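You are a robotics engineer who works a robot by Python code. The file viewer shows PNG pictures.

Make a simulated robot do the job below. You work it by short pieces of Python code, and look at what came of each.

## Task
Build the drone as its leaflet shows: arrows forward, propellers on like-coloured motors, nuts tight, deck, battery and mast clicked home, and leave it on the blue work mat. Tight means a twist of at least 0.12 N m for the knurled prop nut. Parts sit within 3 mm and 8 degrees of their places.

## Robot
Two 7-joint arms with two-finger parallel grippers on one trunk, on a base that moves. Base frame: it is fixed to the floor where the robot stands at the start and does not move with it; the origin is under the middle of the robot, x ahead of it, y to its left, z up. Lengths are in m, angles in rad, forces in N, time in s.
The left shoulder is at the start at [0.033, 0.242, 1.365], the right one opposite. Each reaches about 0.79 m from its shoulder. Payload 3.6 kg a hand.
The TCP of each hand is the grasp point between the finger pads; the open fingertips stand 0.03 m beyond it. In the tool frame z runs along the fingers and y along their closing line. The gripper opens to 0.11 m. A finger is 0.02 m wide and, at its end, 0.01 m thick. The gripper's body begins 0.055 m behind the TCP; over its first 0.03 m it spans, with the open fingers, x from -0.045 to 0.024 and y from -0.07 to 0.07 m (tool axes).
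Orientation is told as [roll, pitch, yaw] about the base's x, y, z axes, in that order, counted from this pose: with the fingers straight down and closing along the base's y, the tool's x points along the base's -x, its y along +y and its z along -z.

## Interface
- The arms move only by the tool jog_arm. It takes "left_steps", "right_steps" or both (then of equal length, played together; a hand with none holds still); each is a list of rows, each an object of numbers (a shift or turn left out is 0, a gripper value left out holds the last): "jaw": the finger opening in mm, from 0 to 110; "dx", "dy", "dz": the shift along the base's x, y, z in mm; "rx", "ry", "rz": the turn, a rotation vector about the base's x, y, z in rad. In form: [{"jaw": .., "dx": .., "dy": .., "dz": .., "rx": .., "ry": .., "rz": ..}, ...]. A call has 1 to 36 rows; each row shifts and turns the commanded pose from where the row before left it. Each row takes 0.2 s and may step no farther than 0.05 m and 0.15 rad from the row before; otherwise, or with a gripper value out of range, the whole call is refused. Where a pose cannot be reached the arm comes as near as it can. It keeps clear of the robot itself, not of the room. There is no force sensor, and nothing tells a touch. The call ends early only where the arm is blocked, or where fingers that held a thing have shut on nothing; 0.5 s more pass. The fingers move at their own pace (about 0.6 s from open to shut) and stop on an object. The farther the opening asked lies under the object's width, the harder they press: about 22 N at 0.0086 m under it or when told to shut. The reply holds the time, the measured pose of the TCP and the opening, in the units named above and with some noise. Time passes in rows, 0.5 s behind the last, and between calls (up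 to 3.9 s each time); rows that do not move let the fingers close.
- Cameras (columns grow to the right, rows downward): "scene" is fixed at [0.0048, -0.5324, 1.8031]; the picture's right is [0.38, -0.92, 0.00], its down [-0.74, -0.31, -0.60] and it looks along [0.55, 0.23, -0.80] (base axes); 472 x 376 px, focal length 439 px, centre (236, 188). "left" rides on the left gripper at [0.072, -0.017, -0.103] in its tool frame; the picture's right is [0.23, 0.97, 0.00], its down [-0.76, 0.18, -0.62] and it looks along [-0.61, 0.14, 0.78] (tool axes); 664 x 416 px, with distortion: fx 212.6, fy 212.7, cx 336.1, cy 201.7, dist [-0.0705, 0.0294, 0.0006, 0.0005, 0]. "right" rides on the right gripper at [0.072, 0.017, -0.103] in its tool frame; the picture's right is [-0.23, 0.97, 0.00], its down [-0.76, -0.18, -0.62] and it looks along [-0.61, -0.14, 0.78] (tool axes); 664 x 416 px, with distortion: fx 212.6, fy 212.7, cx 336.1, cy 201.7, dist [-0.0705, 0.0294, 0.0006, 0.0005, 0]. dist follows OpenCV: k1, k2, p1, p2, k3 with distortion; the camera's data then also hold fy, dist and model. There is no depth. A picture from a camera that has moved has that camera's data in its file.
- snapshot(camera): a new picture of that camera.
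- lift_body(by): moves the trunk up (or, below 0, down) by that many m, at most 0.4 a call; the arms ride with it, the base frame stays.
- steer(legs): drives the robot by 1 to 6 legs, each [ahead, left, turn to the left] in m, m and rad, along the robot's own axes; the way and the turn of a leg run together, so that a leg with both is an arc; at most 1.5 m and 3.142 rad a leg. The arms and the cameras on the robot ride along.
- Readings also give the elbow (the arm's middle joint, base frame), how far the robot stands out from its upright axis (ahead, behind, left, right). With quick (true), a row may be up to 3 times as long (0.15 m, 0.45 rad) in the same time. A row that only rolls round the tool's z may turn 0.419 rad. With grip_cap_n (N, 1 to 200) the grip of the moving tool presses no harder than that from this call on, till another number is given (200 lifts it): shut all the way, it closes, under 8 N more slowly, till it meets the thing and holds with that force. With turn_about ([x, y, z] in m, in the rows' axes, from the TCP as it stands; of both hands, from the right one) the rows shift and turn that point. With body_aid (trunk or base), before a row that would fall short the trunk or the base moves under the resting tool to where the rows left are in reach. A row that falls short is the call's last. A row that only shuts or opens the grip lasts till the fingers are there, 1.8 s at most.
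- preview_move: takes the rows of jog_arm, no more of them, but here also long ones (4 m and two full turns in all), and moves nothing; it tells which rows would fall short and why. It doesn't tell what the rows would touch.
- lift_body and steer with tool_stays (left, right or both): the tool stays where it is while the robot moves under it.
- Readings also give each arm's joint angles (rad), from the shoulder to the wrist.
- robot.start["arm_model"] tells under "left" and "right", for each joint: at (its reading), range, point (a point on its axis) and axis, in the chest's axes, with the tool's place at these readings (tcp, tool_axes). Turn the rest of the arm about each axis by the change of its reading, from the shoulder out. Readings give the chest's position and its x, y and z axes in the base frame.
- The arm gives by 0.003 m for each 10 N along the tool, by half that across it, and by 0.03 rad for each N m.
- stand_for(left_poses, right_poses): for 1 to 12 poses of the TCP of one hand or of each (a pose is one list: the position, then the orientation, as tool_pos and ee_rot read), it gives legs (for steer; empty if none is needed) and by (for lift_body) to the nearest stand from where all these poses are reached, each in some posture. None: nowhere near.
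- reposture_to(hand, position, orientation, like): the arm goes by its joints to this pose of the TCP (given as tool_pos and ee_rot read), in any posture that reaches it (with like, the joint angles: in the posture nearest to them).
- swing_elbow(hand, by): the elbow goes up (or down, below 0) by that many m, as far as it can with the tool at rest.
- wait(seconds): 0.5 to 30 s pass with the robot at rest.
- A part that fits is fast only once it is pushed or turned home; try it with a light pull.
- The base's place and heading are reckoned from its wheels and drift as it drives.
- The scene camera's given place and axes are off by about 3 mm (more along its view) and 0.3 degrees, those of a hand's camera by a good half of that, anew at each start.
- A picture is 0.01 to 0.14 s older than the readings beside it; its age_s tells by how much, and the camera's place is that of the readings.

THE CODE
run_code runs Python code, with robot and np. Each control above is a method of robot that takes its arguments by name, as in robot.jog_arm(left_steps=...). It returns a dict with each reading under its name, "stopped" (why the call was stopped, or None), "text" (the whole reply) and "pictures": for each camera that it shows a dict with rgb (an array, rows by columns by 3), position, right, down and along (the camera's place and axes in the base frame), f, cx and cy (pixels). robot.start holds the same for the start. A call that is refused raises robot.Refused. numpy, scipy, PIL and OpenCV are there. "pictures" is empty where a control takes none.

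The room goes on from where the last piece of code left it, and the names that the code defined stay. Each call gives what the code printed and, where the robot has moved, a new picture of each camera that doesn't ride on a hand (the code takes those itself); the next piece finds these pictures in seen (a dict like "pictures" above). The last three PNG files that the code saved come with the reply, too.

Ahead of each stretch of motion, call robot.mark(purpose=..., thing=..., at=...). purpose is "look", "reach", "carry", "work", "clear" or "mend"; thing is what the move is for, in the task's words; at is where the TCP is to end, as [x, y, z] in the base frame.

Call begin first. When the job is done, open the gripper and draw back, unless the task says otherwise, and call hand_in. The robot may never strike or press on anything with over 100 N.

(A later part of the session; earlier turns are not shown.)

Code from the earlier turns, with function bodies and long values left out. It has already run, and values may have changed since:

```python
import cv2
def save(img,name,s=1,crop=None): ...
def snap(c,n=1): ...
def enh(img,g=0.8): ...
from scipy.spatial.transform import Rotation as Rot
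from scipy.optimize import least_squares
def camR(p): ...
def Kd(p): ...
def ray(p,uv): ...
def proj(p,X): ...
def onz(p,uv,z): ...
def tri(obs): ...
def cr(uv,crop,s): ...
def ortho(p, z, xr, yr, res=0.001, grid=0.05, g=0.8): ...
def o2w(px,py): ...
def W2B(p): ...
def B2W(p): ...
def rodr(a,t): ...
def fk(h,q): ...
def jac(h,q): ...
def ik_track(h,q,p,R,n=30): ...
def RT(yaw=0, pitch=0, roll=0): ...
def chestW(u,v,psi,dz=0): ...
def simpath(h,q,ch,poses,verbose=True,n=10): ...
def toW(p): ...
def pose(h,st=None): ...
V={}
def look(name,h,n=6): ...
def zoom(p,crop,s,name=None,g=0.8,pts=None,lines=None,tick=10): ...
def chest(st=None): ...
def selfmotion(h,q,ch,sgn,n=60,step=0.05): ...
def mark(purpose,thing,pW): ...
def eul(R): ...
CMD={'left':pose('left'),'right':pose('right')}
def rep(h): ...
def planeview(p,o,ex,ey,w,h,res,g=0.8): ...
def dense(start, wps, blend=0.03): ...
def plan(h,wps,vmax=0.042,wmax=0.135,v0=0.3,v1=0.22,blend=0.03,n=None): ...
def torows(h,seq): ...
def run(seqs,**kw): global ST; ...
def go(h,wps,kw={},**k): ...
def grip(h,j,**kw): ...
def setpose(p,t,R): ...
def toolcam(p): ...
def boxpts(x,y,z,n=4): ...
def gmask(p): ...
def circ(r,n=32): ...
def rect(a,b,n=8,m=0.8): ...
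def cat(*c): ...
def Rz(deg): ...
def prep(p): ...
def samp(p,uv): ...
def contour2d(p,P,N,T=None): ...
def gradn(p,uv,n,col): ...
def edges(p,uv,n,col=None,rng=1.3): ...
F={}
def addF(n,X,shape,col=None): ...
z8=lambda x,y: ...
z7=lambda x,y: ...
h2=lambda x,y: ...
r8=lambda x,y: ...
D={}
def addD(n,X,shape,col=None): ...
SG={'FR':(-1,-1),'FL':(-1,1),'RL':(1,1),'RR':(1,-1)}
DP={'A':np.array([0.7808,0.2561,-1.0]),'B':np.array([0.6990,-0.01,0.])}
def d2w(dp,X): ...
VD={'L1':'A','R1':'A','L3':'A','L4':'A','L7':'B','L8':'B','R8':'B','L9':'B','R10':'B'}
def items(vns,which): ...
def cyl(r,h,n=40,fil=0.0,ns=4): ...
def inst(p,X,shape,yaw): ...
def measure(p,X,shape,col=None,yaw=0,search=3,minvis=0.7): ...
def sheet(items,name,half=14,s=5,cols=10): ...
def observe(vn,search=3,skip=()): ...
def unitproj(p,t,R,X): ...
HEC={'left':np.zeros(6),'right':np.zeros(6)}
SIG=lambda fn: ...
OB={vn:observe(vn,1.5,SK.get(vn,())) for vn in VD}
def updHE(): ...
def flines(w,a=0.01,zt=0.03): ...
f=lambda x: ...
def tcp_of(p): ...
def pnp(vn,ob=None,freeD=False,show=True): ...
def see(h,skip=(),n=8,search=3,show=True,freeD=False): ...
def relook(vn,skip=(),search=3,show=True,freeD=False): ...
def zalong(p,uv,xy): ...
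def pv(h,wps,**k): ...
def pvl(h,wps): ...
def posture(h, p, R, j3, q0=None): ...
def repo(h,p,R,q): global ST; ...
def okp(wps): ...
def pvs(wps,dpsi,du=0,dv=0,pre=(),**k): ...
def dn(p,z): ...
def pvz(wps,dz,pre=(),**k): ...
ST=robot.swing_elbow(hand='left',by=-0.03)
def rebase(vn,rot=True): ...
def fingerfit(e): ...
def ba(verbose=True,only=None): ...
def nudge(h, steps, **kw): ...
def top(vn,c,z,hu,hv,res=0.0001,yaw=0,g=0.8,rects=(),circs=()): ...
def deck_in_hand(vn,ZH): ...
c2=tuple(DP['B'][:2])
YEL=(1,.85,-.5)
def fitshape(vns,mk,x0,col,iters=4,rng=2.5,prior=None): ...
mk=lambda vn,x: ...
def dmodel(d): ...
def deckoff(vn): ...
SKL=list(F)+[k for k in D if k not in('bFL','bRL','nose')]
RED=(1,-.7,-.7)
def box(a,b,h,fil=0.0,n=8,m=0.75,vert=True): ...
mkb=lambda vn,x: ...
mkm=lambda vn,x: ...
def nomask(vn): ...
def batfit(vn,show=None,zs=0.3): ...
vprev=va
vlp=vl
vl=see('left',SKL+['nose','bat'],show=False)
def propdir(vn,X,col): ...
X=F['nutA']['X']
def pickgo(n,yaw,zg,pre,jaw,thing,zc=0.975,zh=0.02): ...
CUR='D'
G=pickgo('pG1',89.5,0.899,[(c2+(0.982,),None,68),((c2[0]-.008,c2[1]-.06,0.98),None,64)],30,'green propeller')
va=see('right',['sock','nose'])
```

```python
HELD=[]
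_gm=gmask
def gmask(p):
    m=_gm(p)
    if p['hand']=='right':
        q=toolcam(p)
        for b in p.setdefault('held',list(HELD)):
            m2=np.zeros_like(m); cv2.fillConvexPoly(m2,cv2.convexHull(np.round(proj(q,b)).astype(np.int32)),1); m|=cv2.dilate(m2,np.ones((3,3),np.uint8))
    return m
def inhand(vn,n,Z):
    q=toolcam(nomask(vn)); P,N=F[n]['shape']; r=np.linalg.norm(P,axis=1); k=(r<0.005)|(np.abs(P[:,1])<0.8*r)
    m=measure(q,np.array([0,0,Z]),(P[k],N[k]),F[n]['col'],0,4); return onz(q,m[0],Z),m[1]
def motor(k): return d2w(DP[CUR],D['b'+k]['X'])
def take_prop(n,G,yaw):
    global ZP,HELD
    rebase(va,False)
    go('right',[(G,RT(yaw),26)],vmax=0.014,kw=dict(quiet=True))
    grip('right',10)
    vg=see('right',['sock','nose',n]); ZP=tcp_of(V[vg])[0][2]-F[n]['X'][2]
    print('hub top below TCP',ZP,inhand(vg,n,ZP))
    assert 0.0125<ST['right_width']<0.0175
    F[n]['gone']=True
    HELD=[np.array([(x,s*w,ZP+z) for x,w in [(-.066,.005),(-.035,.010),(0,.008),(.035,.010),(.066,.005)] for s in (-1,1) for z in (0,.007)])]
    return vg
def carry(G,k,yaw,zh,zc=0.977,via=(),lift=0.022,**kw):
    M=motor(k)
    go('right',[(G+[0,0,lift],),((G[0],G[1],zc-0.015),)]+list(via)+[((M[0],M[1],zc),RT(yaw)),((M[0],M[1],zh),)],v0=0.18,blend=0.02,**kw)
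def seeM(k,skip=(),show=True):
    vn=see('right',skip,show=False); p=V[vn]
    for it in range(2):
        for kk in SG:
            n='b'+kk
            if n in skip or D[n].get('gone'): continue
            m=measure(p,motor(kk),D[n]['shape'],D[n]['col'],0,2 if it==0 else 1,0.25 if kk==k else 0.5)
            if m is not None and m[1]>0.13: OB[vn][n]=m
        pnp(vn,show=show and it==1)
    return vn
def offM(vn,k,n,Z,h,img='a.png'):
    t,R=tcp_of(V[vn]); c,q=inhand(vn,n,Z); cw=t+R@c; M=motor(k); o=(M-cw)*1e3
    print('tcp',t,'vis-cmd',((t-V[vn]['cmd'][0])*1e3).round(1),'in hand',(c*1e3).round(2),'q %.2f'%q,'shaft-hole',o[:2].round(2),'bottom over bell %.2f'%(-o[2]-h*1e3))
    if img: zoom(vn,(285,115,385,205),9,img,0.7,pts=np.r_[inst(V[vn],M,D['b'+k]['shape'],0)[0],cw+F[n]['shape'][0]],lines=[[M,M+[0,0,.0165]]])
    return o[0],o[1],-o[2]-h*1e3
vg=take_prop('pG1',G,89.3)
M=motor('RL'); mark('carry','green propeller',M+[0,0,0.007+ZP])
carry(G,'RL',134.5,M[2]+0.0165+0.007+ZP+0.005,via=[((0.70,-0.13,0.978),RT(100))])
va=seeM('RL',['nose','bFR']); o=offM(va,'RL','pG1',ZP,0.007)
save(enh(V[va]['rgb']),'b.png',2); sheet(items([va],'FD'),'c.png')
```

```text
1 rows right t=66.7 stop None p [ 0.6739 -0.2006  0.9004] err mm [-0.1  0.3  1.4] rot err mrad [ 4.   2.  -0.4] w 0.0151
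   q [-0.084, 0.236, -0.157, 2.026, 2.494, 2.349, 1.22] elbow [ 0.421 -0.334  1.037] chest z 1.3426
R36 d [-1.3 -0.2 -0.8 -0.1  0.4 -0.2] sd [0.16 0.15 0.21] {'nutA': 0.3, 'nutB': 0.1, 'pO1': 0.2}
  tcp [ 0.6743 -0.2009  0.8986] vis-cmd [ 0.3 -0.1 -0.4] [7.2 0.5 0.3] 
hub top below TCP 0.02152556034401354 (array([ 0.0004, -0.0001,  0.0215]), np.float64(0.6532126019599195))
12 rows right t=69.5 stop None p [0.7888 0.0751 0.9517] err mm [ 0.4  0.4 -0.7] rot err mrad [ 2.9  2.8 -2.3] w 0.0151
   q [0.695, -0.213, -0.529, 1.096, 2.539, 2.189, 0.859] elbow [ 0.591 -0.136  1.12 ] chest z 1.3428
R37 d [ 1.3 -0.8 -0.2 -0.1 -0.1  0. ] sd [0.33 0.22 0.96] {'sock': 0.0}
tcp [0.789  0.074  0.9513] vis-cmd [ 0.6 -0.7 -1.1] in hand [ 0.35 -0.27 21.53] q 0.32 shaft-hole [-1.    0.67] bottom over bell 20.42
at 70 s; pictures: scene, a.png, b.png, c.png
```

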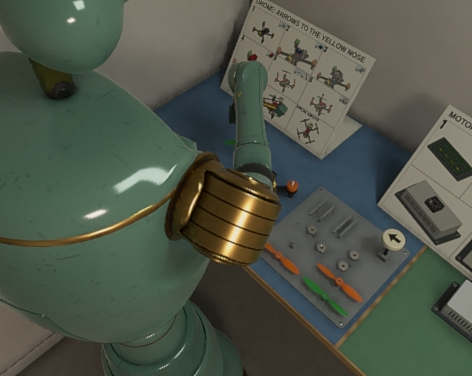

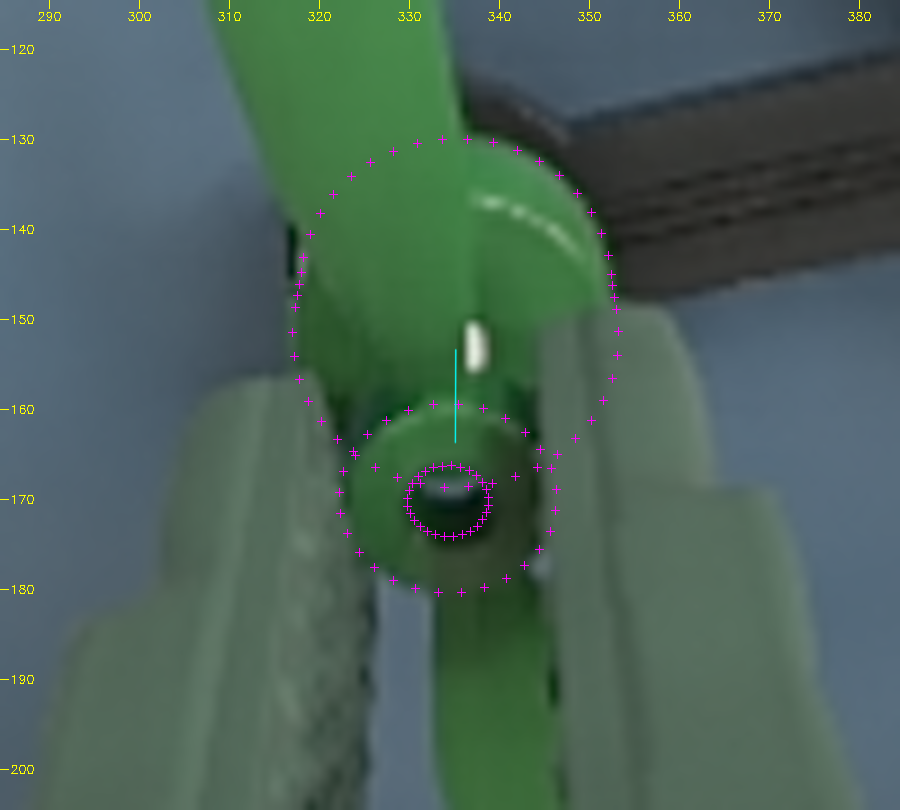

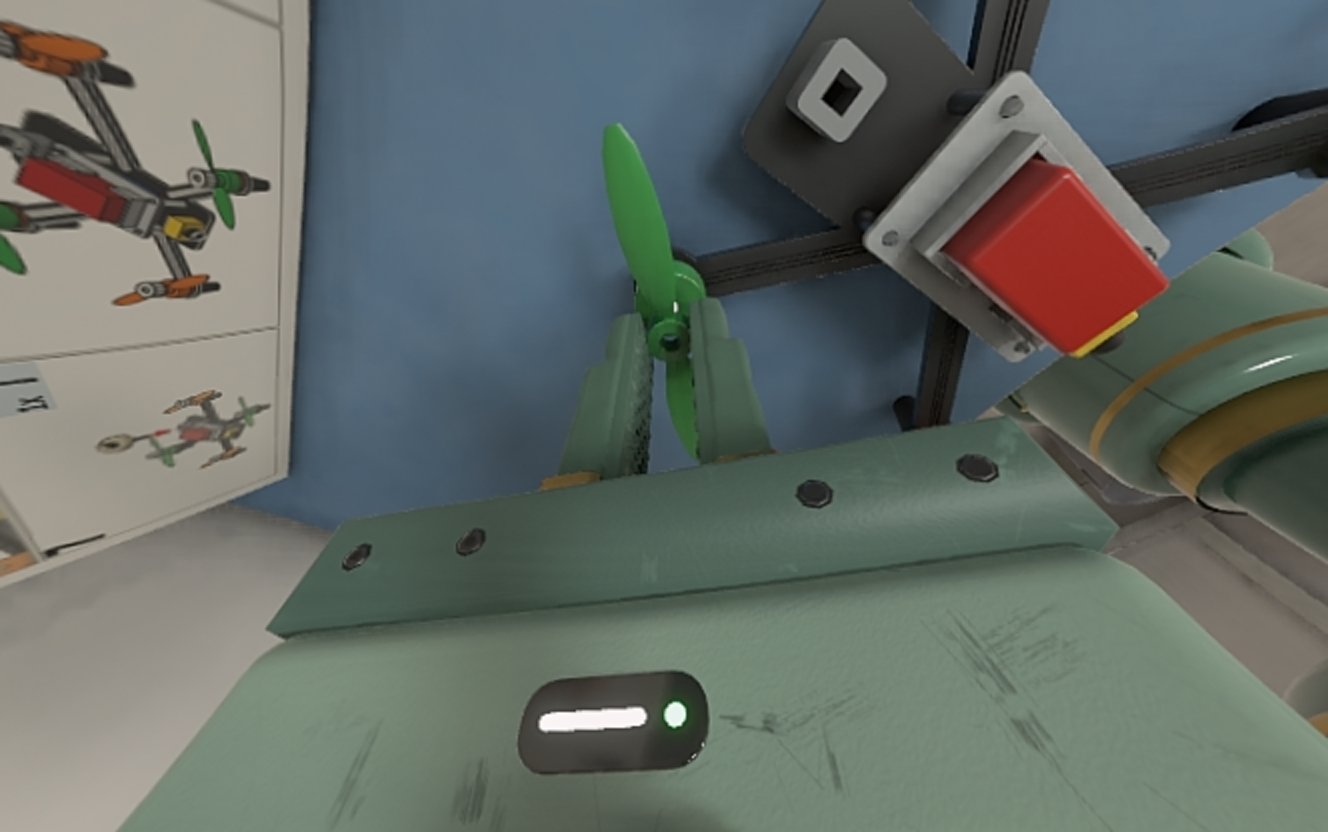

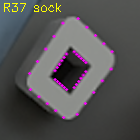

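```python
def gmask(p):
    q=toolcam(p); m=np.zeros(p['rgb'].shape[:2],np.uint8); w=p['width']/2
    bs=[boxpts((-.045,.0245),(-.07,.07),(-.085,-.054))]
    for s in [-1,1]:
        bs+=[boxpts((-.0102,.0102),(s*w,s*(w+.0105)),(0.0,.0278)),boxpts((-.0102,.0102),(s*w,s*(w+.017)),(-.055,.007))]
    if p['hand']=='right': bs+=p.setdefault('held',list(HELD))
    for b in bs: cv2.fillConvexPoly(m,cv2.convexHull(np.round(proj(q,b)).astype(np.int32)),1)
    hull={'right':[(135,315),(555,262),(664,370),(664,416),(55,416)],'left':[(125,255),(523,300),(602,416),(0,416),(0,378)]}[p['hand']]
    cv2.fillPoly(m,[np.array(hull,np.int32)],1)
    return cv2.dilate(m,np.ones((3,3),np.uint8))
def armshape(w,h,n=10):
    def f(p,X,yaw):
        P,N,T=box(0.025,w,h,0,n,1.0)(p,X,yaw); k=np.r_[n:2*n,3*n:4*n]; return P[k],N[k],T[k]
    return f
def mka(vn,x):
    dp=DP[VD[vn]]; c=[armshape(x[0]*1e-3,x[2]*1e-3)(V[vn],d2w(dp,[a*.054,b*.054,x[1]*1e-3]),dp[2]+np.degrees(np.arctan2(b,a))) for a,b in SG.values()]
    return [np.concatenate([a[i] for a in c]) for i in range(3)]
for v in V.values(): v.setdefault('held',[])
xa,r,sd=fitshape(['L3','L4','L7','L8','R15','R16','R21'],mka,[9,886,4],(0,-.5,-1),6,2.5); print(xa,r,sd)
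PROPS={}   # motor -> blade direction in the frame's axes
NUTS={}
def drone_objs():
    o=[('bat',(0,0,.9352),0,box(.0299,.015,.0237,.002,12,.85),RED,(.03,.015,.024),'top'),
       ('walls',(0,0,.9232),0,None,None,(.0335,.019,.012),None),
       ('deck',(0,0,.9112),0,box(.046,.028,.003,0,12,.85),(1,1,.6),(.046,.028,.003),None),
       ('nose',D['nose']['X'],0,D['nose']['shape'],YEL,(.0095,.012,.021),None),
       ('sock',D['sock']['X'],0,D['sock']['shape'],None,(.01,.01,.015),None)]
    for k,(a,b) in SG.items():
        X=D['b'+k]['X']
        o+=[('b'+k,X,0,cyl(.014,.012,56,.0012,5),D['b'+k]['col'],(.0125,.0125,.021),None),('sh'+k,X+[0,0,.0165],0,None,None,(.003,.003,.0165),None),
            ('a'+k,(a*.054,b*.054,xa[1]*1e-3),np.degrees(np.arctan2(b,a)),armshape(xa[0]*1e-3,xa[2]*1e-3),(0,-.5,-1),None,None)]
        if k in PROPS: o.append(('p'+k,X+[0,0,.007],PROPS[k],None,None,(.066,.0105,.007),None))
        if k in NUTS: o.append(('n'+k,X+[0,0,.0205],0,None,None,(.011,.011,.014),None))
    return o
def drone_edges(p,dp,skip=()):
    objs=drone_objs(); out=[]
    for n,X,yaw,sh,col,bx,mode in objs:
        if sh is None or n in skip: continue
        Xw=d2w(dp,X); P,N,T=inst(p,Xw,sh,dp[2]+yaw); T=np.cross([0,0,1.],N) if T is None else T
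        k=P[:,2]>Xw[2]-0.005 if mode=='top' else np.ones(len(P),bool)
        for n2,X2,y2,_,_,b2,_ in objs:
            if b2 is None or n2==n or (n=='bat' and n2=='walls'): continue
            R2=Rz(dp[2]+y2); c=d2w(dp,X2); A=(P-c)@R2; B=(p['position']-c)@R2; d=B-A; d[np.abs(d)<1e-9]=1e-9
            t0=(np.array([-b2[0],-b2[1],-b2[2]])-5e-4-A)/d; t1=(np.array([b2[0],b2[1],0])+5e-4-A)/d
            k&=~(np.maximum(np.minimum(t0,t1).max(1),0)<np.minimum(np.maximum(t0,t1).min(1),1))
        k&=contour2d(p,P,N,T)[2]
        if k.sum()>=3: out.append((n,P[k],N[k],T[k],col))
    return out
def edgepnp(vn,skip=(),useF=False,rngs=(3,2,1.2,1.2),show=True):
    p=V[vn]; prep(p); e=HEC[p['hand']]; t,R=p['given']; t0=t+p['Rt']@e[:3]; R0_=Rot.from_rotvec(p['Rt']@e[3:]).as_matrix()@R
    cam=lambda x:(t0+x[:3]*1e-3,Rot.from_rotvec(x[3:6]*1e-3).as_matrix()@R0_)
    dp0=DP[VD[vn]].copy(); x=np.r_[(p['position']-t0)*1e3,Rot.from_matrix(camR(p)@R0_.T).as_rotvec()*1e3,0,0,0]
    fs=[n for n in OB[vn] if n in F]; sd=[1,1,1.] if len(fs)<2 and not useF else [5,5,5.]
    if len(fs)<2 and not useF: sd=[1e-3,1e-3,.3]
    dpf=lambda x:dp0+x[6:]*[1e-3,1e-3,1]
    for rng in rngs:
        setpose(p,*cam(x)); dp=dpf(x); es=drone_edges(p,dp,skip); PP_,Q,NN,Wt=[],[],[],[]
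        for n,P,N,T,col in es:
            uv,nn,ok=contour2d(p,P,N,T); d,st=edges(p,uv,nn,col,rng); PP_.append((P-[dp[0],dp[1],0])@Rz(dp[2])); Q.append(uv+d[:,None]*nn); NN.append(nn); Wt.append(np.minimum(st/15,1))
        ln=[len(a) for a in Q]; PP_,Q,NN,Wt=map(np.concatenate,(PP_,Q,NN,Wt))
        def er(x): return np.sum((unitproj(p,*cam(x),d2w(dpf(x),PP_))-Q)*NN,1)
        def res(x):
            a=er(x)/0.7; r=[Wt*a/(1+(a/(0.4*rng))**2)**0.4,x[:6]/[1.3,1.3,1.,.8,.8,.9],x[6:]/sd]
            if fs:
                b=(unitproj(p,*cam(x),np.array([F[n]['X'] for n in fs]))-np.array([OB[vn][n][0] for n in fs])).ravel()/0.25; r.append(b/(1+b*b/4)**0.4)
            return np.concatenate(r)
        s=least_squares(res,x); x=s.x
    setpose(p,*cam(x)); p['dp']=dpf(x); p['es']=d2w(p['dp'],PP_)
    if show:
        a=np.split(np.where(Wt>0.3,er(x),np.nan),np.cumsum(ln)[:-1])
        print(vn,'edge d',x[:6].round(1),'sd',np.sqrt(np.diag(np.linalg.inv(s.jac.T@s.jac)))[:3].round(2),'drone',p['dp'],{e_[0]:(int(np.isfinite(b).sum()),round(float(np.nanmedian(np.abs(b))),2)) for e_,b in zip(es,a) if np.isfinite(b).any()},fs)
    return p['dp']
V[va]['mask']=gmask(V[va]); DP[CUR]=edgepnp(va); o=offM(va,'RL','pG1',ZP,0.007)
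zoom(va,(290,0,620,230),4,'b.png',pts=V[va]['es'],tick=0)
```

```text
[  8.682  884.3558   5.3573] 0.14 [0.066 0.156 0.369]
R37 edge d [ 1.1 -1.  -0.2 -0.   0.2  0.1] sd [0.19 0.17 0.24] drone [ 0.7026 -0.0099 -0.5236] {'bat': (24, 0.68), 'deck': (38, 0.23), 'nose': (8, 0.12), 'sock': (44, 0.38), 'aFR': (13, 0.14), 'aFL': (15, 0.26), 'bRL': (9, 0.11), 'aRL': (14, 0.17), 'aRR': (4, 0.17)} []
tcp [0.7888 0.0738 0.9513] vis-cmd [ 0.4 -0.8 -1.1] in hand [ 0.35 -0.27 21.53] q 0.32 shaft-hole [-0.63  0.65] bottom over bell 20.43
at 70 s; pictures: a.png, b.png
```

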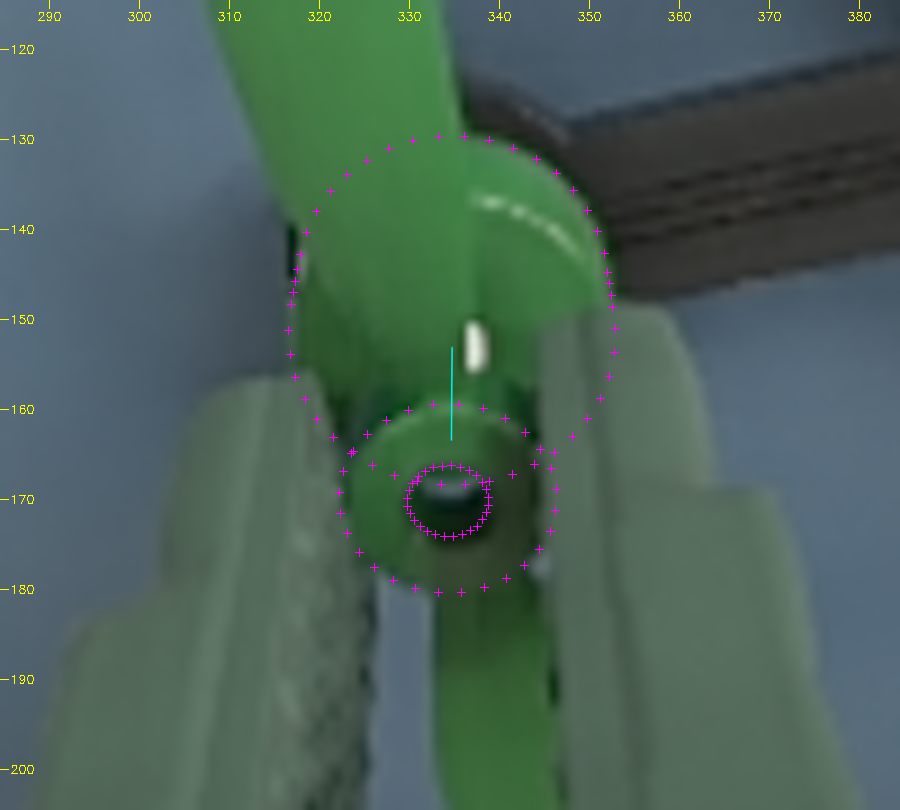

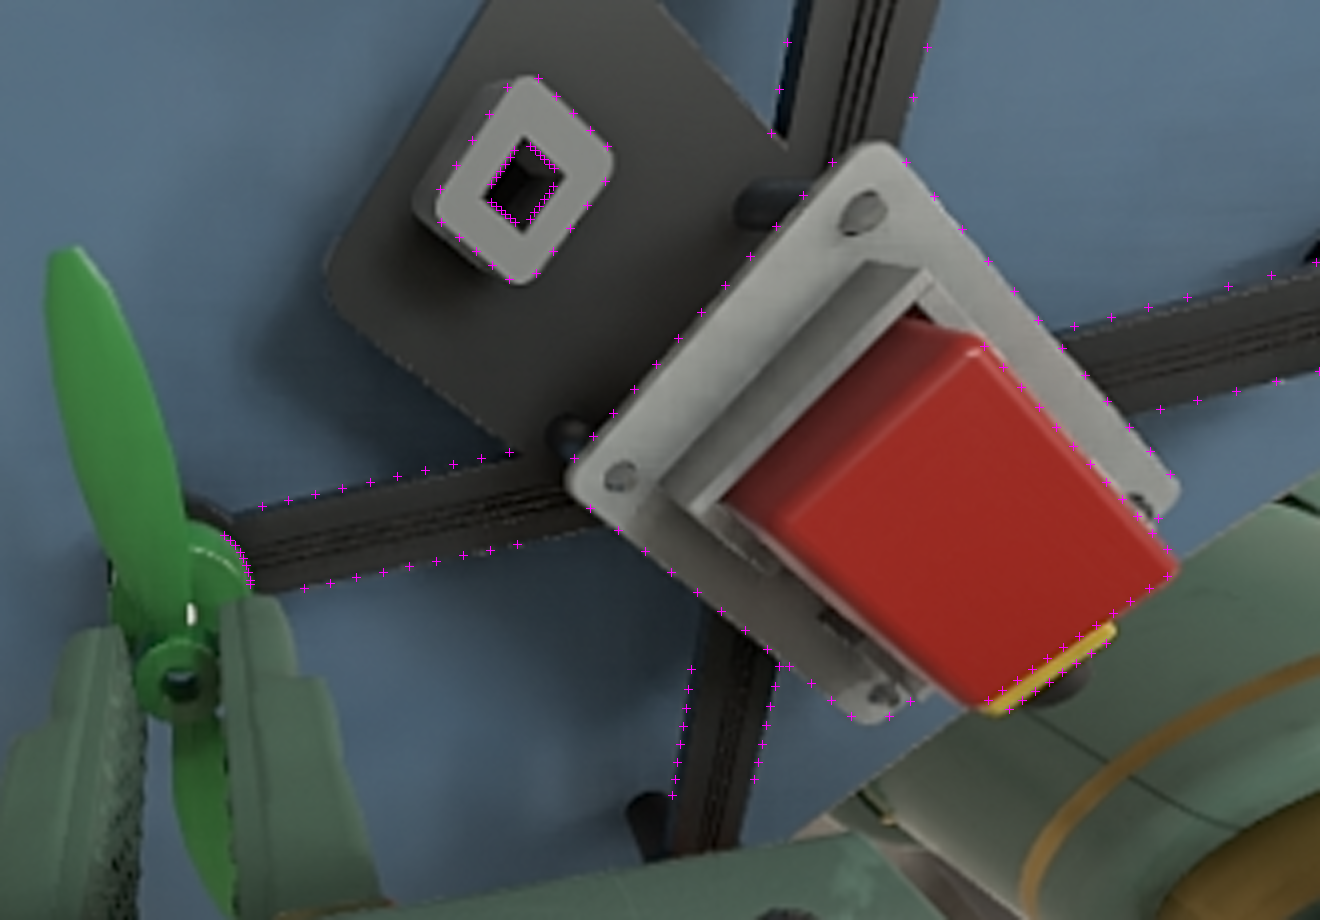

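```python
D['sock']['shape']=cat(rect(0.0099,0.0099,5,.7),rect(0.0043,0.0043,6,.6))
def seeD(skip=(),show=True,**k):
    vn=see('right',skip,show=False); DP[CUR]=edgepnp(vn,show=show,**k); return vn
nudge('right',[(o[0],o[1],-1.3),(0,0,-1.2)],quiet=True)
va=seeD(['nose','bFR']); o=offM(va,'RL','pG1',ZP,0.007,None)
if np.hypot(o[0],o[1])<0.75:
    nudge('right',[(o[0]*.7,o[1]*.7,-1),(0,0,-2.5),(0,0,-4),(0,0,-4)],quiet=True)
    va=seeD(['nose','bFR']); o=offM(va,'RL','pG1',ZP,0.007)
```

```text
R38 edge d [ 0.6 -0.4 -0.2  0.   0.2 -0. ] sd [0.15 0.17 0.22] drone [ 0.7026 -0.0099 -0.4231] {'bat': (24, 0.59), 'deck': (35, 0.18), 'nose': (8, 0.09), 'sock': (44, 0.12), 'aFR': (13, 0.16), 'aFL': (15, 0.27), 'bRL': (9, 0.08), 'aRL': (14, 0.25), 'aRR': (4, 0.21)} []
tcp [0.7878 0.0742 0.9487] vis-cmd [ 0.1 -1.2 -1.1] in hand [ 0.19 -0.33 21.53] q 0.36 shaft-hole [0.28 0.31] bottom over bell 17.85
R39 edge d [ 0.9 -0.6 -1.2  0.   0.1 -0. ] sd [0.15 0.17 0.24] drone [ 0.7026 -0.0099 -0.3315] {'bat': (23, 0.59), 'deck': (35, 0.15), 'sock': (44, 0.15), 'aFR': (11, 0.23), 'aFL': (11, 0.28), 'bRL': (6, 0.05), 'aRL': (14, 0.36), 'aRR': (4, 0.26)} []
tcp [0.788  0.0751 0.9382] vis-cmd [ 0.  -0.5 -0.1] in hand [-0.73 -0.2  21.53] q 0.23 shaft-hole [ 0.73 -1.  ] bottom over bell 7.36
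at 72 s; pictures: scene, a.png
```

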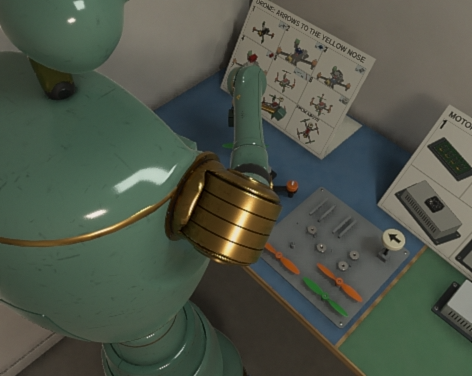

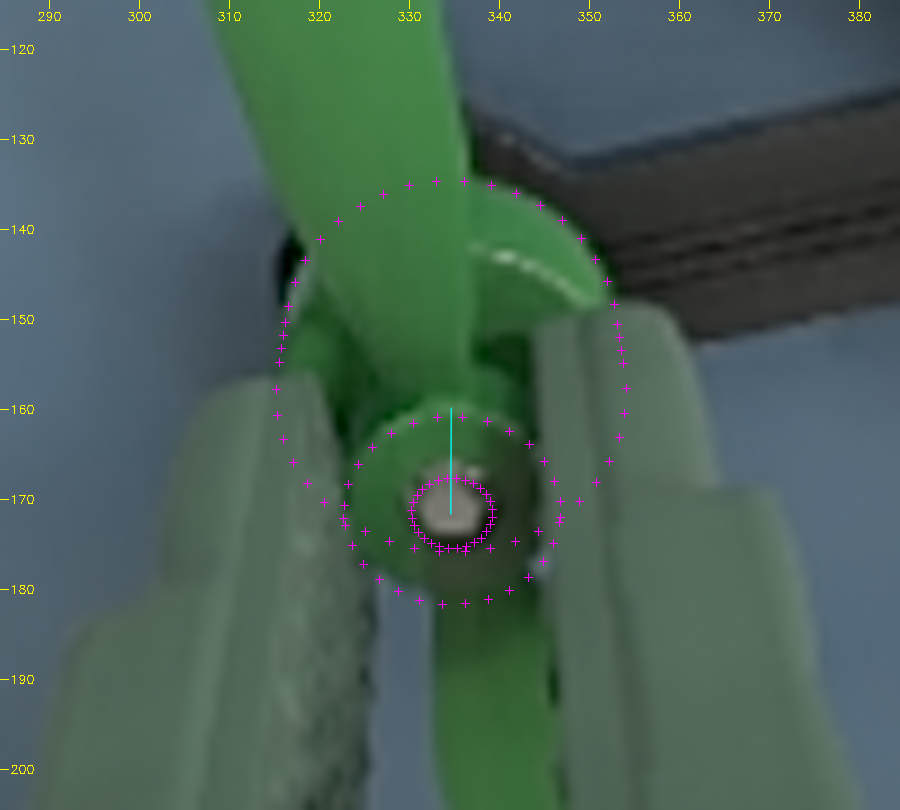

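```python
nudge('right',[(0,0,-4),(0,0,-3),(0,0,-2)],quiet=True)
va=seeD(['nose','bFR'],show=False); o=offM(va,'RL','pG1',ZP,0.007,'b.png')
if o[2]<1.6:
    mark('clear','green propeller',motor('RL')*[1,1,0]+[0,0,0.977])
    grip('right',25,quiet=True)
    va=seeD(['nose','bFR'],show=False); o=offM(va,'RL','pG1',ZP,0.007,'a.png')
    vl=see('left',SKL+['nose','bat'],show=False); save(zoom(vl,(355,125,425,190),12)[::-1,::-1],'c.png')
```

```text
tcp [0.7883 0.0751 0.9317] vis-cmd [ 0.4 -0.5  2.3] in hand [ 1.44 -1.31 21.53] q 0.18 shaft-hole [-1.89 -0.3 ] bottom over bell 0.83
tcp [0.7886 0.0755 0.9316] vis-cmd [ 0.6 -0.   2.2] in hand [ 1.14 -0.62 21.53] q 0.24 shaft-hole [-1.46 -0.5 ] bottom over bell 0.71
at 73 s; pictures: scene, b.png, a.png, c.png
```

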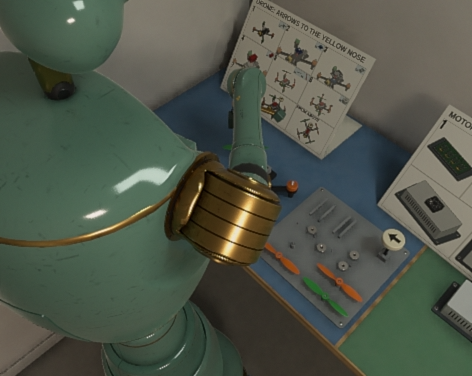

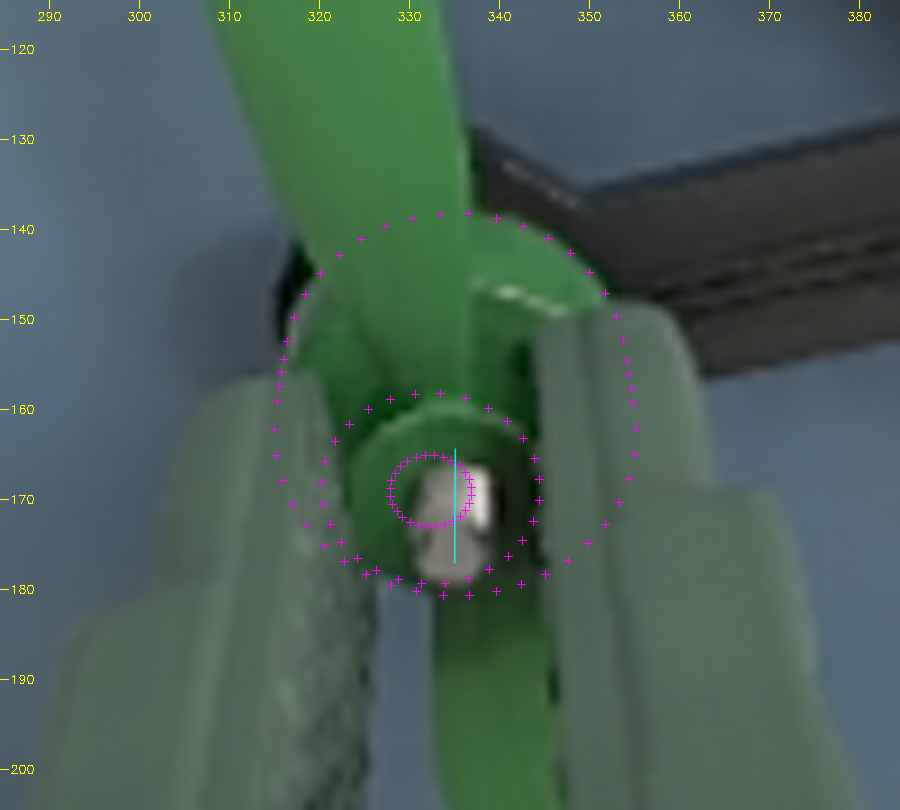

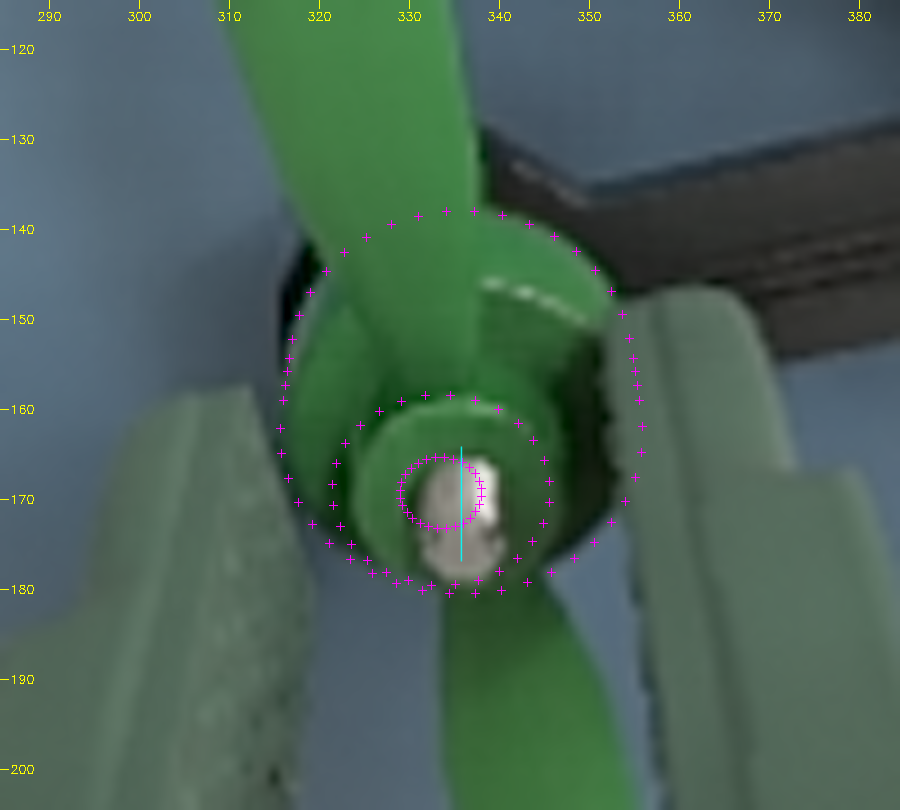

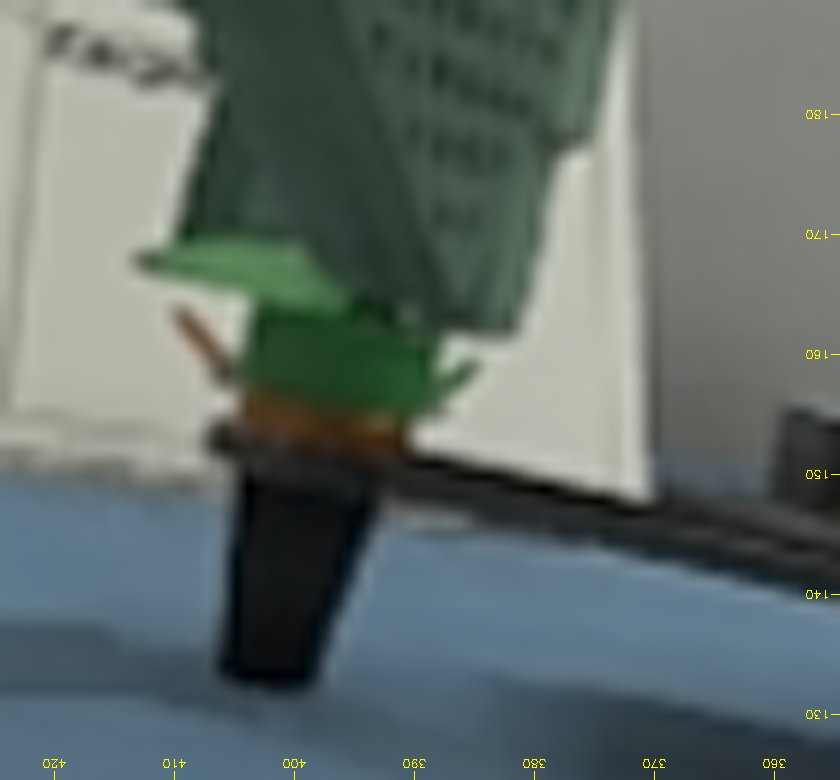

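```python
PROPS['RL']=135; HELD=[]
p0=CMD['right'][0]
G=pickgo('pO2',89.4,0.8998,[((p0[0],p0[1],0.984),None,25),((0.74,-0.08,0.982),RT(110),30)],30,'orange propeller')
va=see('right',['sock','nose'])
assert np.linalg.norm(tcp_of(V[va])[0]-CMD['right'][0])<0.003 and 'pO2' in OB[va]
vg=take_prop('pO2',G,89.4)
M=motor('RR'); mark('carry','orange propeller',M+[0,0,0.007+ZP])
carry(G,'RR',44.5,M[2]+0.0165+0.007+ZP+0.005,zc=0.972,via=[((0.71,-0.23,0.972),RT(75))])
va=seeD(['nose','bFL','bRL']); o=offM(va,'RR','pO2',ZP,0.007)
zoom(va,(0,0,664,300),2,'b.png',pts=V[va]['es'],tick=0)
```

```text
15 rows right t=76.4 stop None p [ 0.6726 -0.3396  0.9215] err mm [-0.2  1.4  1.7] rot err mrad [6.  3.9 1.8] w 0.0302
   q [-0.218, 0.284, 0.298, 2.077, 2.594, 2.405, 0.808] elbow [ 0.392 -0.372  1.048] chest z 1.3433
R42 d [-1.7  0.7 -1.1 -0.   0.2  0.1] sd [0.18 0.2  0.28] {'nutD': 0.0, 'pO2': 0.1, 'pG2': 0.1}
  tcp [ 0.6721 -0.3402  0.9188] vis-cmd [-0.6  0.8 -1. ] [5.1 2.4 3.7] 
1 rows right t=78.8 stop None p [ 0.6732 -0.3416  0.9013] err mm [ 0.5 -0.6  1.5] rot err mrad [5.  3.  1.8] w 0.0151
   q [-0.197, 0.192, 0.344, 2.021, 2.548, 2.34, 0.744] elbow [ 0.388 -0.343  1.041] chest z 1.3434
R43 d [-0.8 -0.1 -0.8 -0.   0.   0.2] sd [0.18 0.19 0.24] {'nutD': 0.1, 'pG2': 0.0}
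  tcp [ 0.6728 -0.3422  0.8998] vis-cmd [ 0.  -1.2 -0. ] [5.5 3.2 3.3] 
hub top below TCP 0.022634178052746257 (array([-0.0014, -0.0002,  0.0226]), np.float64(0.7936914460843999))
12 rows right t=81.6 stop None p [ 0.7871 -0.0948  0.9548] err mm [-0.1  0.8  1.3] rot err mrad [ 6.3 -3.6  1.5] w 0.0152
   q [0.384, -0.038, -0.178, 1.637, 2.112, 2.595, 1.752] elbow [ 0.539 -0.215  1.059] chest z 1.3427
R44 edge d [-0.2 -0.1 -0.8 -0.   0.1 -0.1] sd [0.18 0.19 0.17] drone [ 0.7026 -0.0099 -0.2443] {'bat': (25, 0.57), 'deck': (37, 0.24), 'nose': (9, 0.17), 'sock': (44, 0.08), 'aFR': (5, 0.07), 'aFL': (4, 0.2), 'aRL': (8, 0.24), 'bRR': (13, 0.11), 'aRR': (20, 0.07)} []
tcp [ 0.7872 -0.0968  0.9541] vis-cmd [-0.  -1.1  0.6] in hand [-1.47 -0.27 22.63] q 0.50 shaft-hole [-1.1   0.36] bottom over bell 22.16
at 82 s; pictures: scene, a.png, b.png
```

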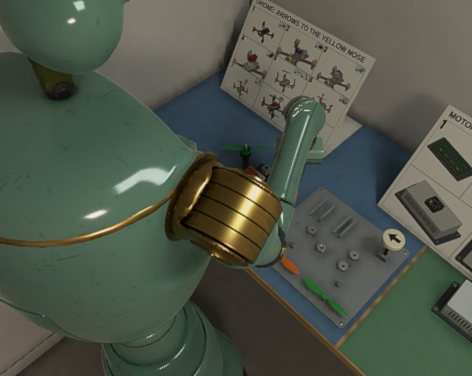

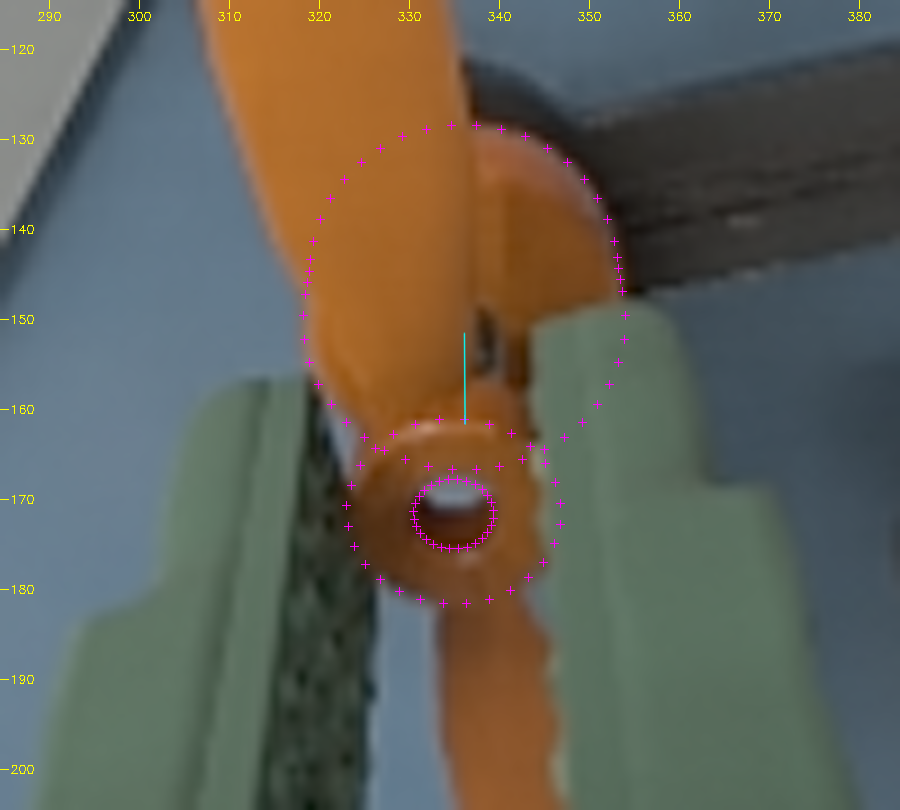

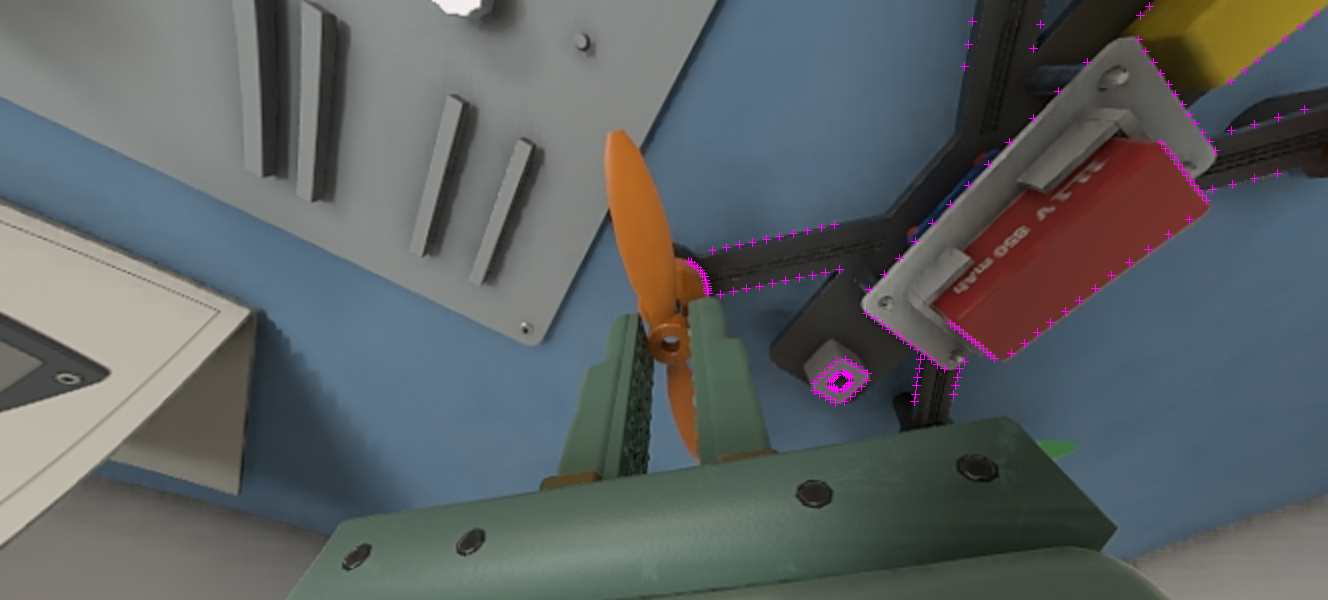

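```python
def offC(vn,k,c,h):
    t,R=tcp_of(V[vn]); o=(motor(k)-t-R@c)*1e3; g=(t-V[vn]['cmd'][0])*1e3
    print(vn,'tcp',t,'vis-cmd',g.round(1),'shaft-hole',o[:2].round(2),'bottom over bell %.2f'%(-o[2]-h*1e3))
    return o[0],o[1],-o[2]-h*1e3,g[2]
def seat_prop(k,n,skip):
    global va,HELD
    c=inhand(va,n,ZP)[0]; o=offC(va,k,c,0.007)
    for it in range(3):
        if np.hypot(o[0],o[1])<(0.75 if o[2]<19.5 else 0.4): break
        dz=min(17.8-o[2],0)
        g=1 if it==0 else 0.7
        nudge('right',[(o[0]*g,o[1]*g,dz*.55),(0,0,dz*.45)] if dz<-1 else [(o[0]*g,o[1]*g,dz)],quiet=True)
        va=seeD(skip,show=False); o=offC(va,k,c,0.007)
    assert np.hypot(o[0],o[1])<0.8
    d=o[2]-11
    nudge('right',[(o[0]*.7,o[1]*.7,-d*.25),(0,0,-d*.35),(0,0,-d*.4)],quiet=True)
    va=seeD(skip,show=False); o=offC(va,k,c,0.007); a=zoom(va,(300,130,370,200),7,g=0.7)
    if o[2]>12.8:
        save(a,'a.png'); print('NOT ON'); return False
    d=o[2]+0.8
    nudge('right',[(0,0,-d*.42),(0,0,-d*.38),(0,0,-d*.2)],quiet=True)
    va=seeD(skip,show=False); o=offC(va,k,c,0.007); b=zoom(va,(300,130,370,200),7,g=0.7)
    if o[2]>1.6:
        save(np.hstack([a,b]),'a.png'); print('NOT DOWN'); return False
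    mark('clear',('green' if n[1]=='G' else 'orange')+' propeller',motor(k)*[1,1,0]+[0,0,0.975])
    grip('right',25,quiet=True)
    va=seeD(skip,show=False); save(np.hstack([a,b,zoom(va,(300,130,370,200),7,g=0.7,lines=[motor(k)+[0,0,.007]+circ(.008)[0]])]),'a.png')
    PROPS[k]=135 if k in('RL','FR') else 45; HELD=[]; return True
seat_prop('RR','pO2',['nose','bFL','bRL'])
X=F['pO1']['X']; M=motor('FL'); a_=(X[0],X[1]); b_=(M[0],M[1])
for y in [45,60,75,90]:
    print(y,pvz([(a_+(.9,),),(a_+(.962,),),((.615,-.1,.975),),(b_+(.972,),RT(y)),(b_+(.953,),RT(44.5)),(b_+(.931,),),(b_+(.97,),)],0,pre=[(CMD['right'][0]*[1,1,0]+[0,0,.975],CMD['right'][1]),(a_+(.955,),RT(90))],blend=0.002))
```

```text
R44 tcp [ 0.7872 -0.0968  0.9541] vis-cmd [-0.  -1.1  0.6] shaft-hole [-1.1   0.36] bottom over bell 22.16
R45 tcp [ 0.7869 -0.0973  0.9491] vis-cmd [ 0.8 -2.  -0. ] shaft-hole [-0.87  0.67] bottom over bell 17.13
R46 tcp [ 0.7865 -0.0964  0.9497] vis-cmd [ 1.  -1.5  0.6] shaft-hole [-0.5  -0.17] bottom over bell 17.76
R47 tcp [ 0.7858 -0.0959  0.9429] vis-cmd [ 0.6 -0.9  0.5] shaft-hole [ 0.29 -0.54] bottom over bell 10.87
R48 no landmarks
R48 no landmarks
R48 tcp [ 0.7856 -0.0958  0.9337] vis-cmd [ 0.5 -0.8  2.9] shaft-hole [ 0.35 -0.74] bottom over bell 1.67
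NOT DOWN
45 ok
60 ok
75 ok
90 ok
at 84 s; pictures: scene, a.png
```

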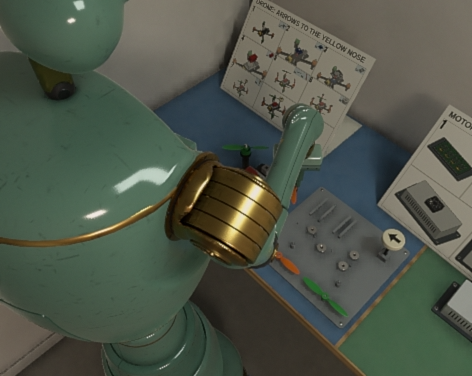

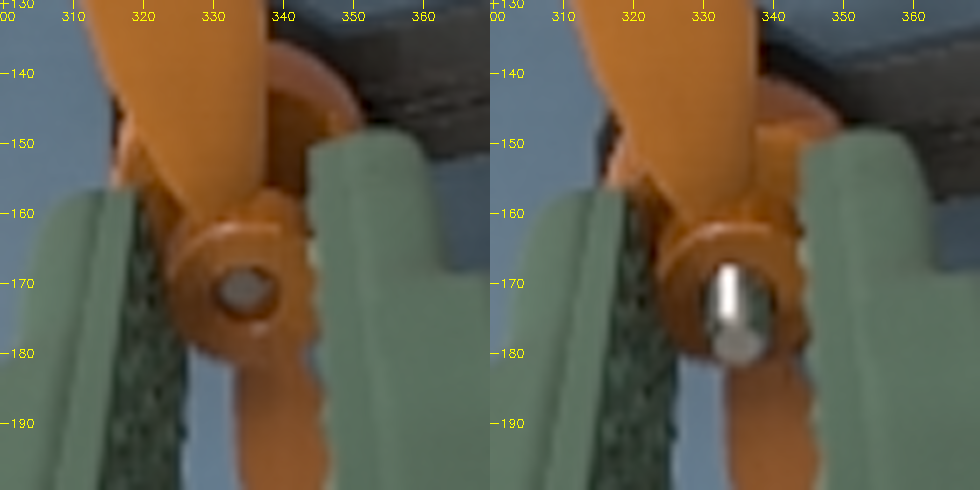

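```python
edgepnp(va); print(tcp_of(V[va])[0])
mark('clear','orange propeller',motor('RR')*[1,1,0]+[0,0,0.972])
grip('right',25,quiet=True)
va=seeD(['nose','bFL','bRL']); zoom(va,(300,130,370,200),7,'c.png',g=0.7,lines=[motor('RR')+[0,0,.008]+circ(.008)[0]])
PROPS['RR']=45; HELD=[]
p0=CMD['right'][0]
G=pickgo('pO1',89.4,0.8995,[((p0[0],p0[1],0.975),None,25)],30,'orange propeller')
va=see('right',['sock','nose'])
assert np.linalg.norm(tcp_of(V[va])[0]-CMD['right'][0])<0.003 and 'pO1' in OB[va]
vg=take_prop('pO1',G,89.4)
M=motor('FL'); mark('carry','orange propeller',M+[0,0,0.008+ZP])
carry(G,'FL',44.5,M[2]+0.0165+0.008+ZP+0.004,zc=0.972,via=[((0.612,-0.13,0.972),RT(78))])
va=seeD(['sock','bRR','bRL']); o=offM(va,'FL','pO1',ZP,0.008)
zoom(va,(0,0,664,330),2,'b.png',pts=V[va]['es'],tick=0)
print(pv('right',[(CMD['right'][0]-[0,0,0.024],)],vmax=0.004))
```

```text
R48 edge d [-0. -0. -0. -0.  0.  0.] sd [0.28 0.96 0.67] drone [ 0.7026 -0.0099 -0.2873] {'bat': (7, 1.05), 'deck': (11, 0.31), 'sock': (11, 0.21), 'aRR': (16, 0.9)} []
[ 0.7856 -0.0958  0.9337]
R49 no landmarks
R49 no landmarks
R49 edge d [-0. -0. -0. -0.  0.  0.] sd [0.24 0.53 0.53] drone [ 0.7026 -0.0099 -0.2873] {'bat': (7, 0.28), 'deck': (18, 0.97), 'sock': (18, 0.16), 'aFR': (4, 0.45), 'aRR': (17, 0.81)} []
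11 rows right t=87.7 stop None p [ 0.6243 -0.2001  0.9191] err mm [ 0.2  0.3 -0.4] rot err mrad [ 4.1  5.  -1.2] w 0.03
   q [-0.204, 0.304, -0.216, 2.217, 2.461, 2.429, 1.283] elbow [ 0.392 -0.361  1.044] chest z 1.3445
R50 d [-0.4 -0.  -0.7 -0.1  0.2  0. ] sd [0.21 0.19 0.27] {'nutA': 0.2, 'nutB': 0.1, 'pO1': 0.1}
  tcp [ 0.625  -0.2011  0.9188] vis-cmd [ 0.9 -0.7 -0.7] [ 4.5  3.2 -4.3] 
1 rows right t=89.9 stop None p [ 0.6235 -0.199   0.9014] err mm [-0.6  1.4  1.9] rot err mrad [ 4.1  5.  -2.2] w 0.0151
   q [-0.23, 0.246, -0.19, 2.164, 2.471, 2.33, 1.285] elbow [ 0.383 -0.348  1.04 ] chest z 1.3445
R51 d [ 0.4 -0.6 -1.1 -0.1  0.1 -0.2] sd [0.48 0.21 0.53] {'nutA': 0.2, 'nutB': 0.1}
  tcp [ 0.6235 -0.2007  0.8998] vis-cmd [-0.5 -0.3  0.3] [ 3.   3.5 -0.1] 
hub top below TCP 0.022679601379023695 (array([ 0.0002, -0.0002,  0.0227]), np.float64(0.767465309193959))
PREVIEW: right hand would fall short: row 12 (row 12: the arm would meet the robot's body; short by 0.008 m and 0.0 rad; another posture of the arm reaches the last pose; with body_aid the robot looks for a place from which the rows are in reach)
Traceback (most recent call last):
  File "code71", line 13, in <module>
    carry(G,'FL',44.5,M[2]+0.0165+0.008+ZP+0.004,zc=0.972,via=[((0.612,-0.13,0.972),RT(78))])
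    ~~~~~^^^^^^^^^^^^^^^^^^^^^^^^^^^^^^^^^^^^^^^^^^^^^^^^^^^^^^^^^^^^^^^^^^^^^^^^^^^^^^^^^^^^
  File "code65", line 28, in carry
    go('right',[(G+[0,0,lift],),((G[0],G[1],zc-0.015),)]+list(via)+[((M[0],M[1],zc),RT(yaw)),((M[0],M[1],zh),)],v0=0.18,blend=0.02,**kw)
    ~~^^^^^^^^^^^^^^^^^^^^^^^^^^^^^^^^^^^^^^^^^^^^^^^^^^^^^^^^^^^^^^^^^^^^^^^^^^^^^^^^^^^^^^^^^^^^^^^^^^^^^^^^^^^^^^^^^^^^^^^^^^^^^^^^^^
  File "code13", line 62, in go
    def go(h,wps,kw={},**k): run({h:plan(h,wps,**k)},**kw)
                             ~~~^^^^^^^^^^^^^^^^^^^^^^^^^^
  File "code13", line 53, in run
    print('PREVIEW:',pv['text']); raise RuntimeError('not in reach')
                                  ^^^^^^^^^^^^^^^^^^^^^^^^^^^^^^^^^^
RuntimeError: not in reach
at 90 s; pictures: scene, c.png
```

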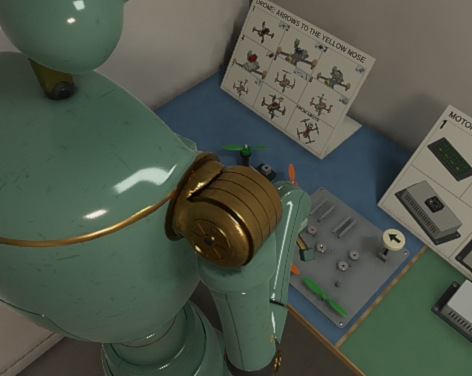

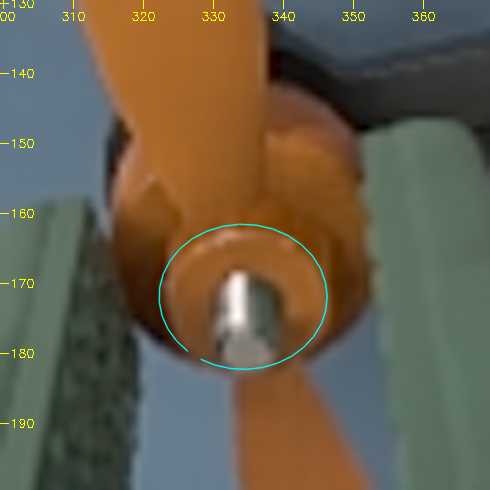

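```python
import scipy.optimize as so
def least_squares(f,x0,**k):
    x0=np.array(x0,float)
    if 0<np.linalg.norm(x0)<1e-3: x0=x0*0
    return so.least_squares(f,x0,**k)
for v in ['R48','R49']: edgepnp(v); print(tcp_of(V[v])[0])
zh=M[2]+0.0165+0.008+ZP+0.004; b_=(M[0],M[1])
def wpsFL(y): return [(G+[0,0,0.022],),((G[0],G[1],0.957),),((0.612,-0.13,0.972),),(b_+(0.972,),RT(y)),(b_+(zh,),RT(44.6))]
for y in [55,65,75,89]:
    seq=plan('right',wpsFL(y),v0=0.18,blend=0.015); n=len(seq)
    seq+=[(np.array(b_+(z,)),seq[-1][1],None) for z in list(np.linspace(zh,0.930,9))+[0.94,0.955]]
    print(y,n,robot.preview_move(right_steps=torows('right',seq)[0])['text'][:130])
```

```text
R48 edge d [ 0.3 -0.9 -1.1 -0.1 -0.1  0. ] sd [0.19 0.24 0.21] drone [ 0.7026 -0.0099 -0.3349] {'bat': (13, 0.6), 'deck': (34, 0.39), 'sock': (21, 0.1), 'aFR': (4, 0.12), 'aRR': (18, 0.11)} []
[ 0.786  -0.0967  0.9325]
R49 edge d [-0.6 -0.8  0.3 -0.   0.   0.1] sd [0.19 0.26 0.24] drone [ 0.7026 -0.0099 -0.3729] {'bat': (18, 0.77), 'deck': (33, 0.21), 'sock': (16, 0.23), 'aFR': (5, 0.42), 'aRR': (17, 0.12)} []
[ 0.7855 -0.0967  0.932 ]
55 13 right hand would fall short: row 12 (row 12: the arm would meet the robot's body; short by 0.006 m and 0.07 rad; another posture o
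65 14 every row is in reach
75 15 every row is in reach
89 17 every row is in reach
at 90 s; pictures: scene
```

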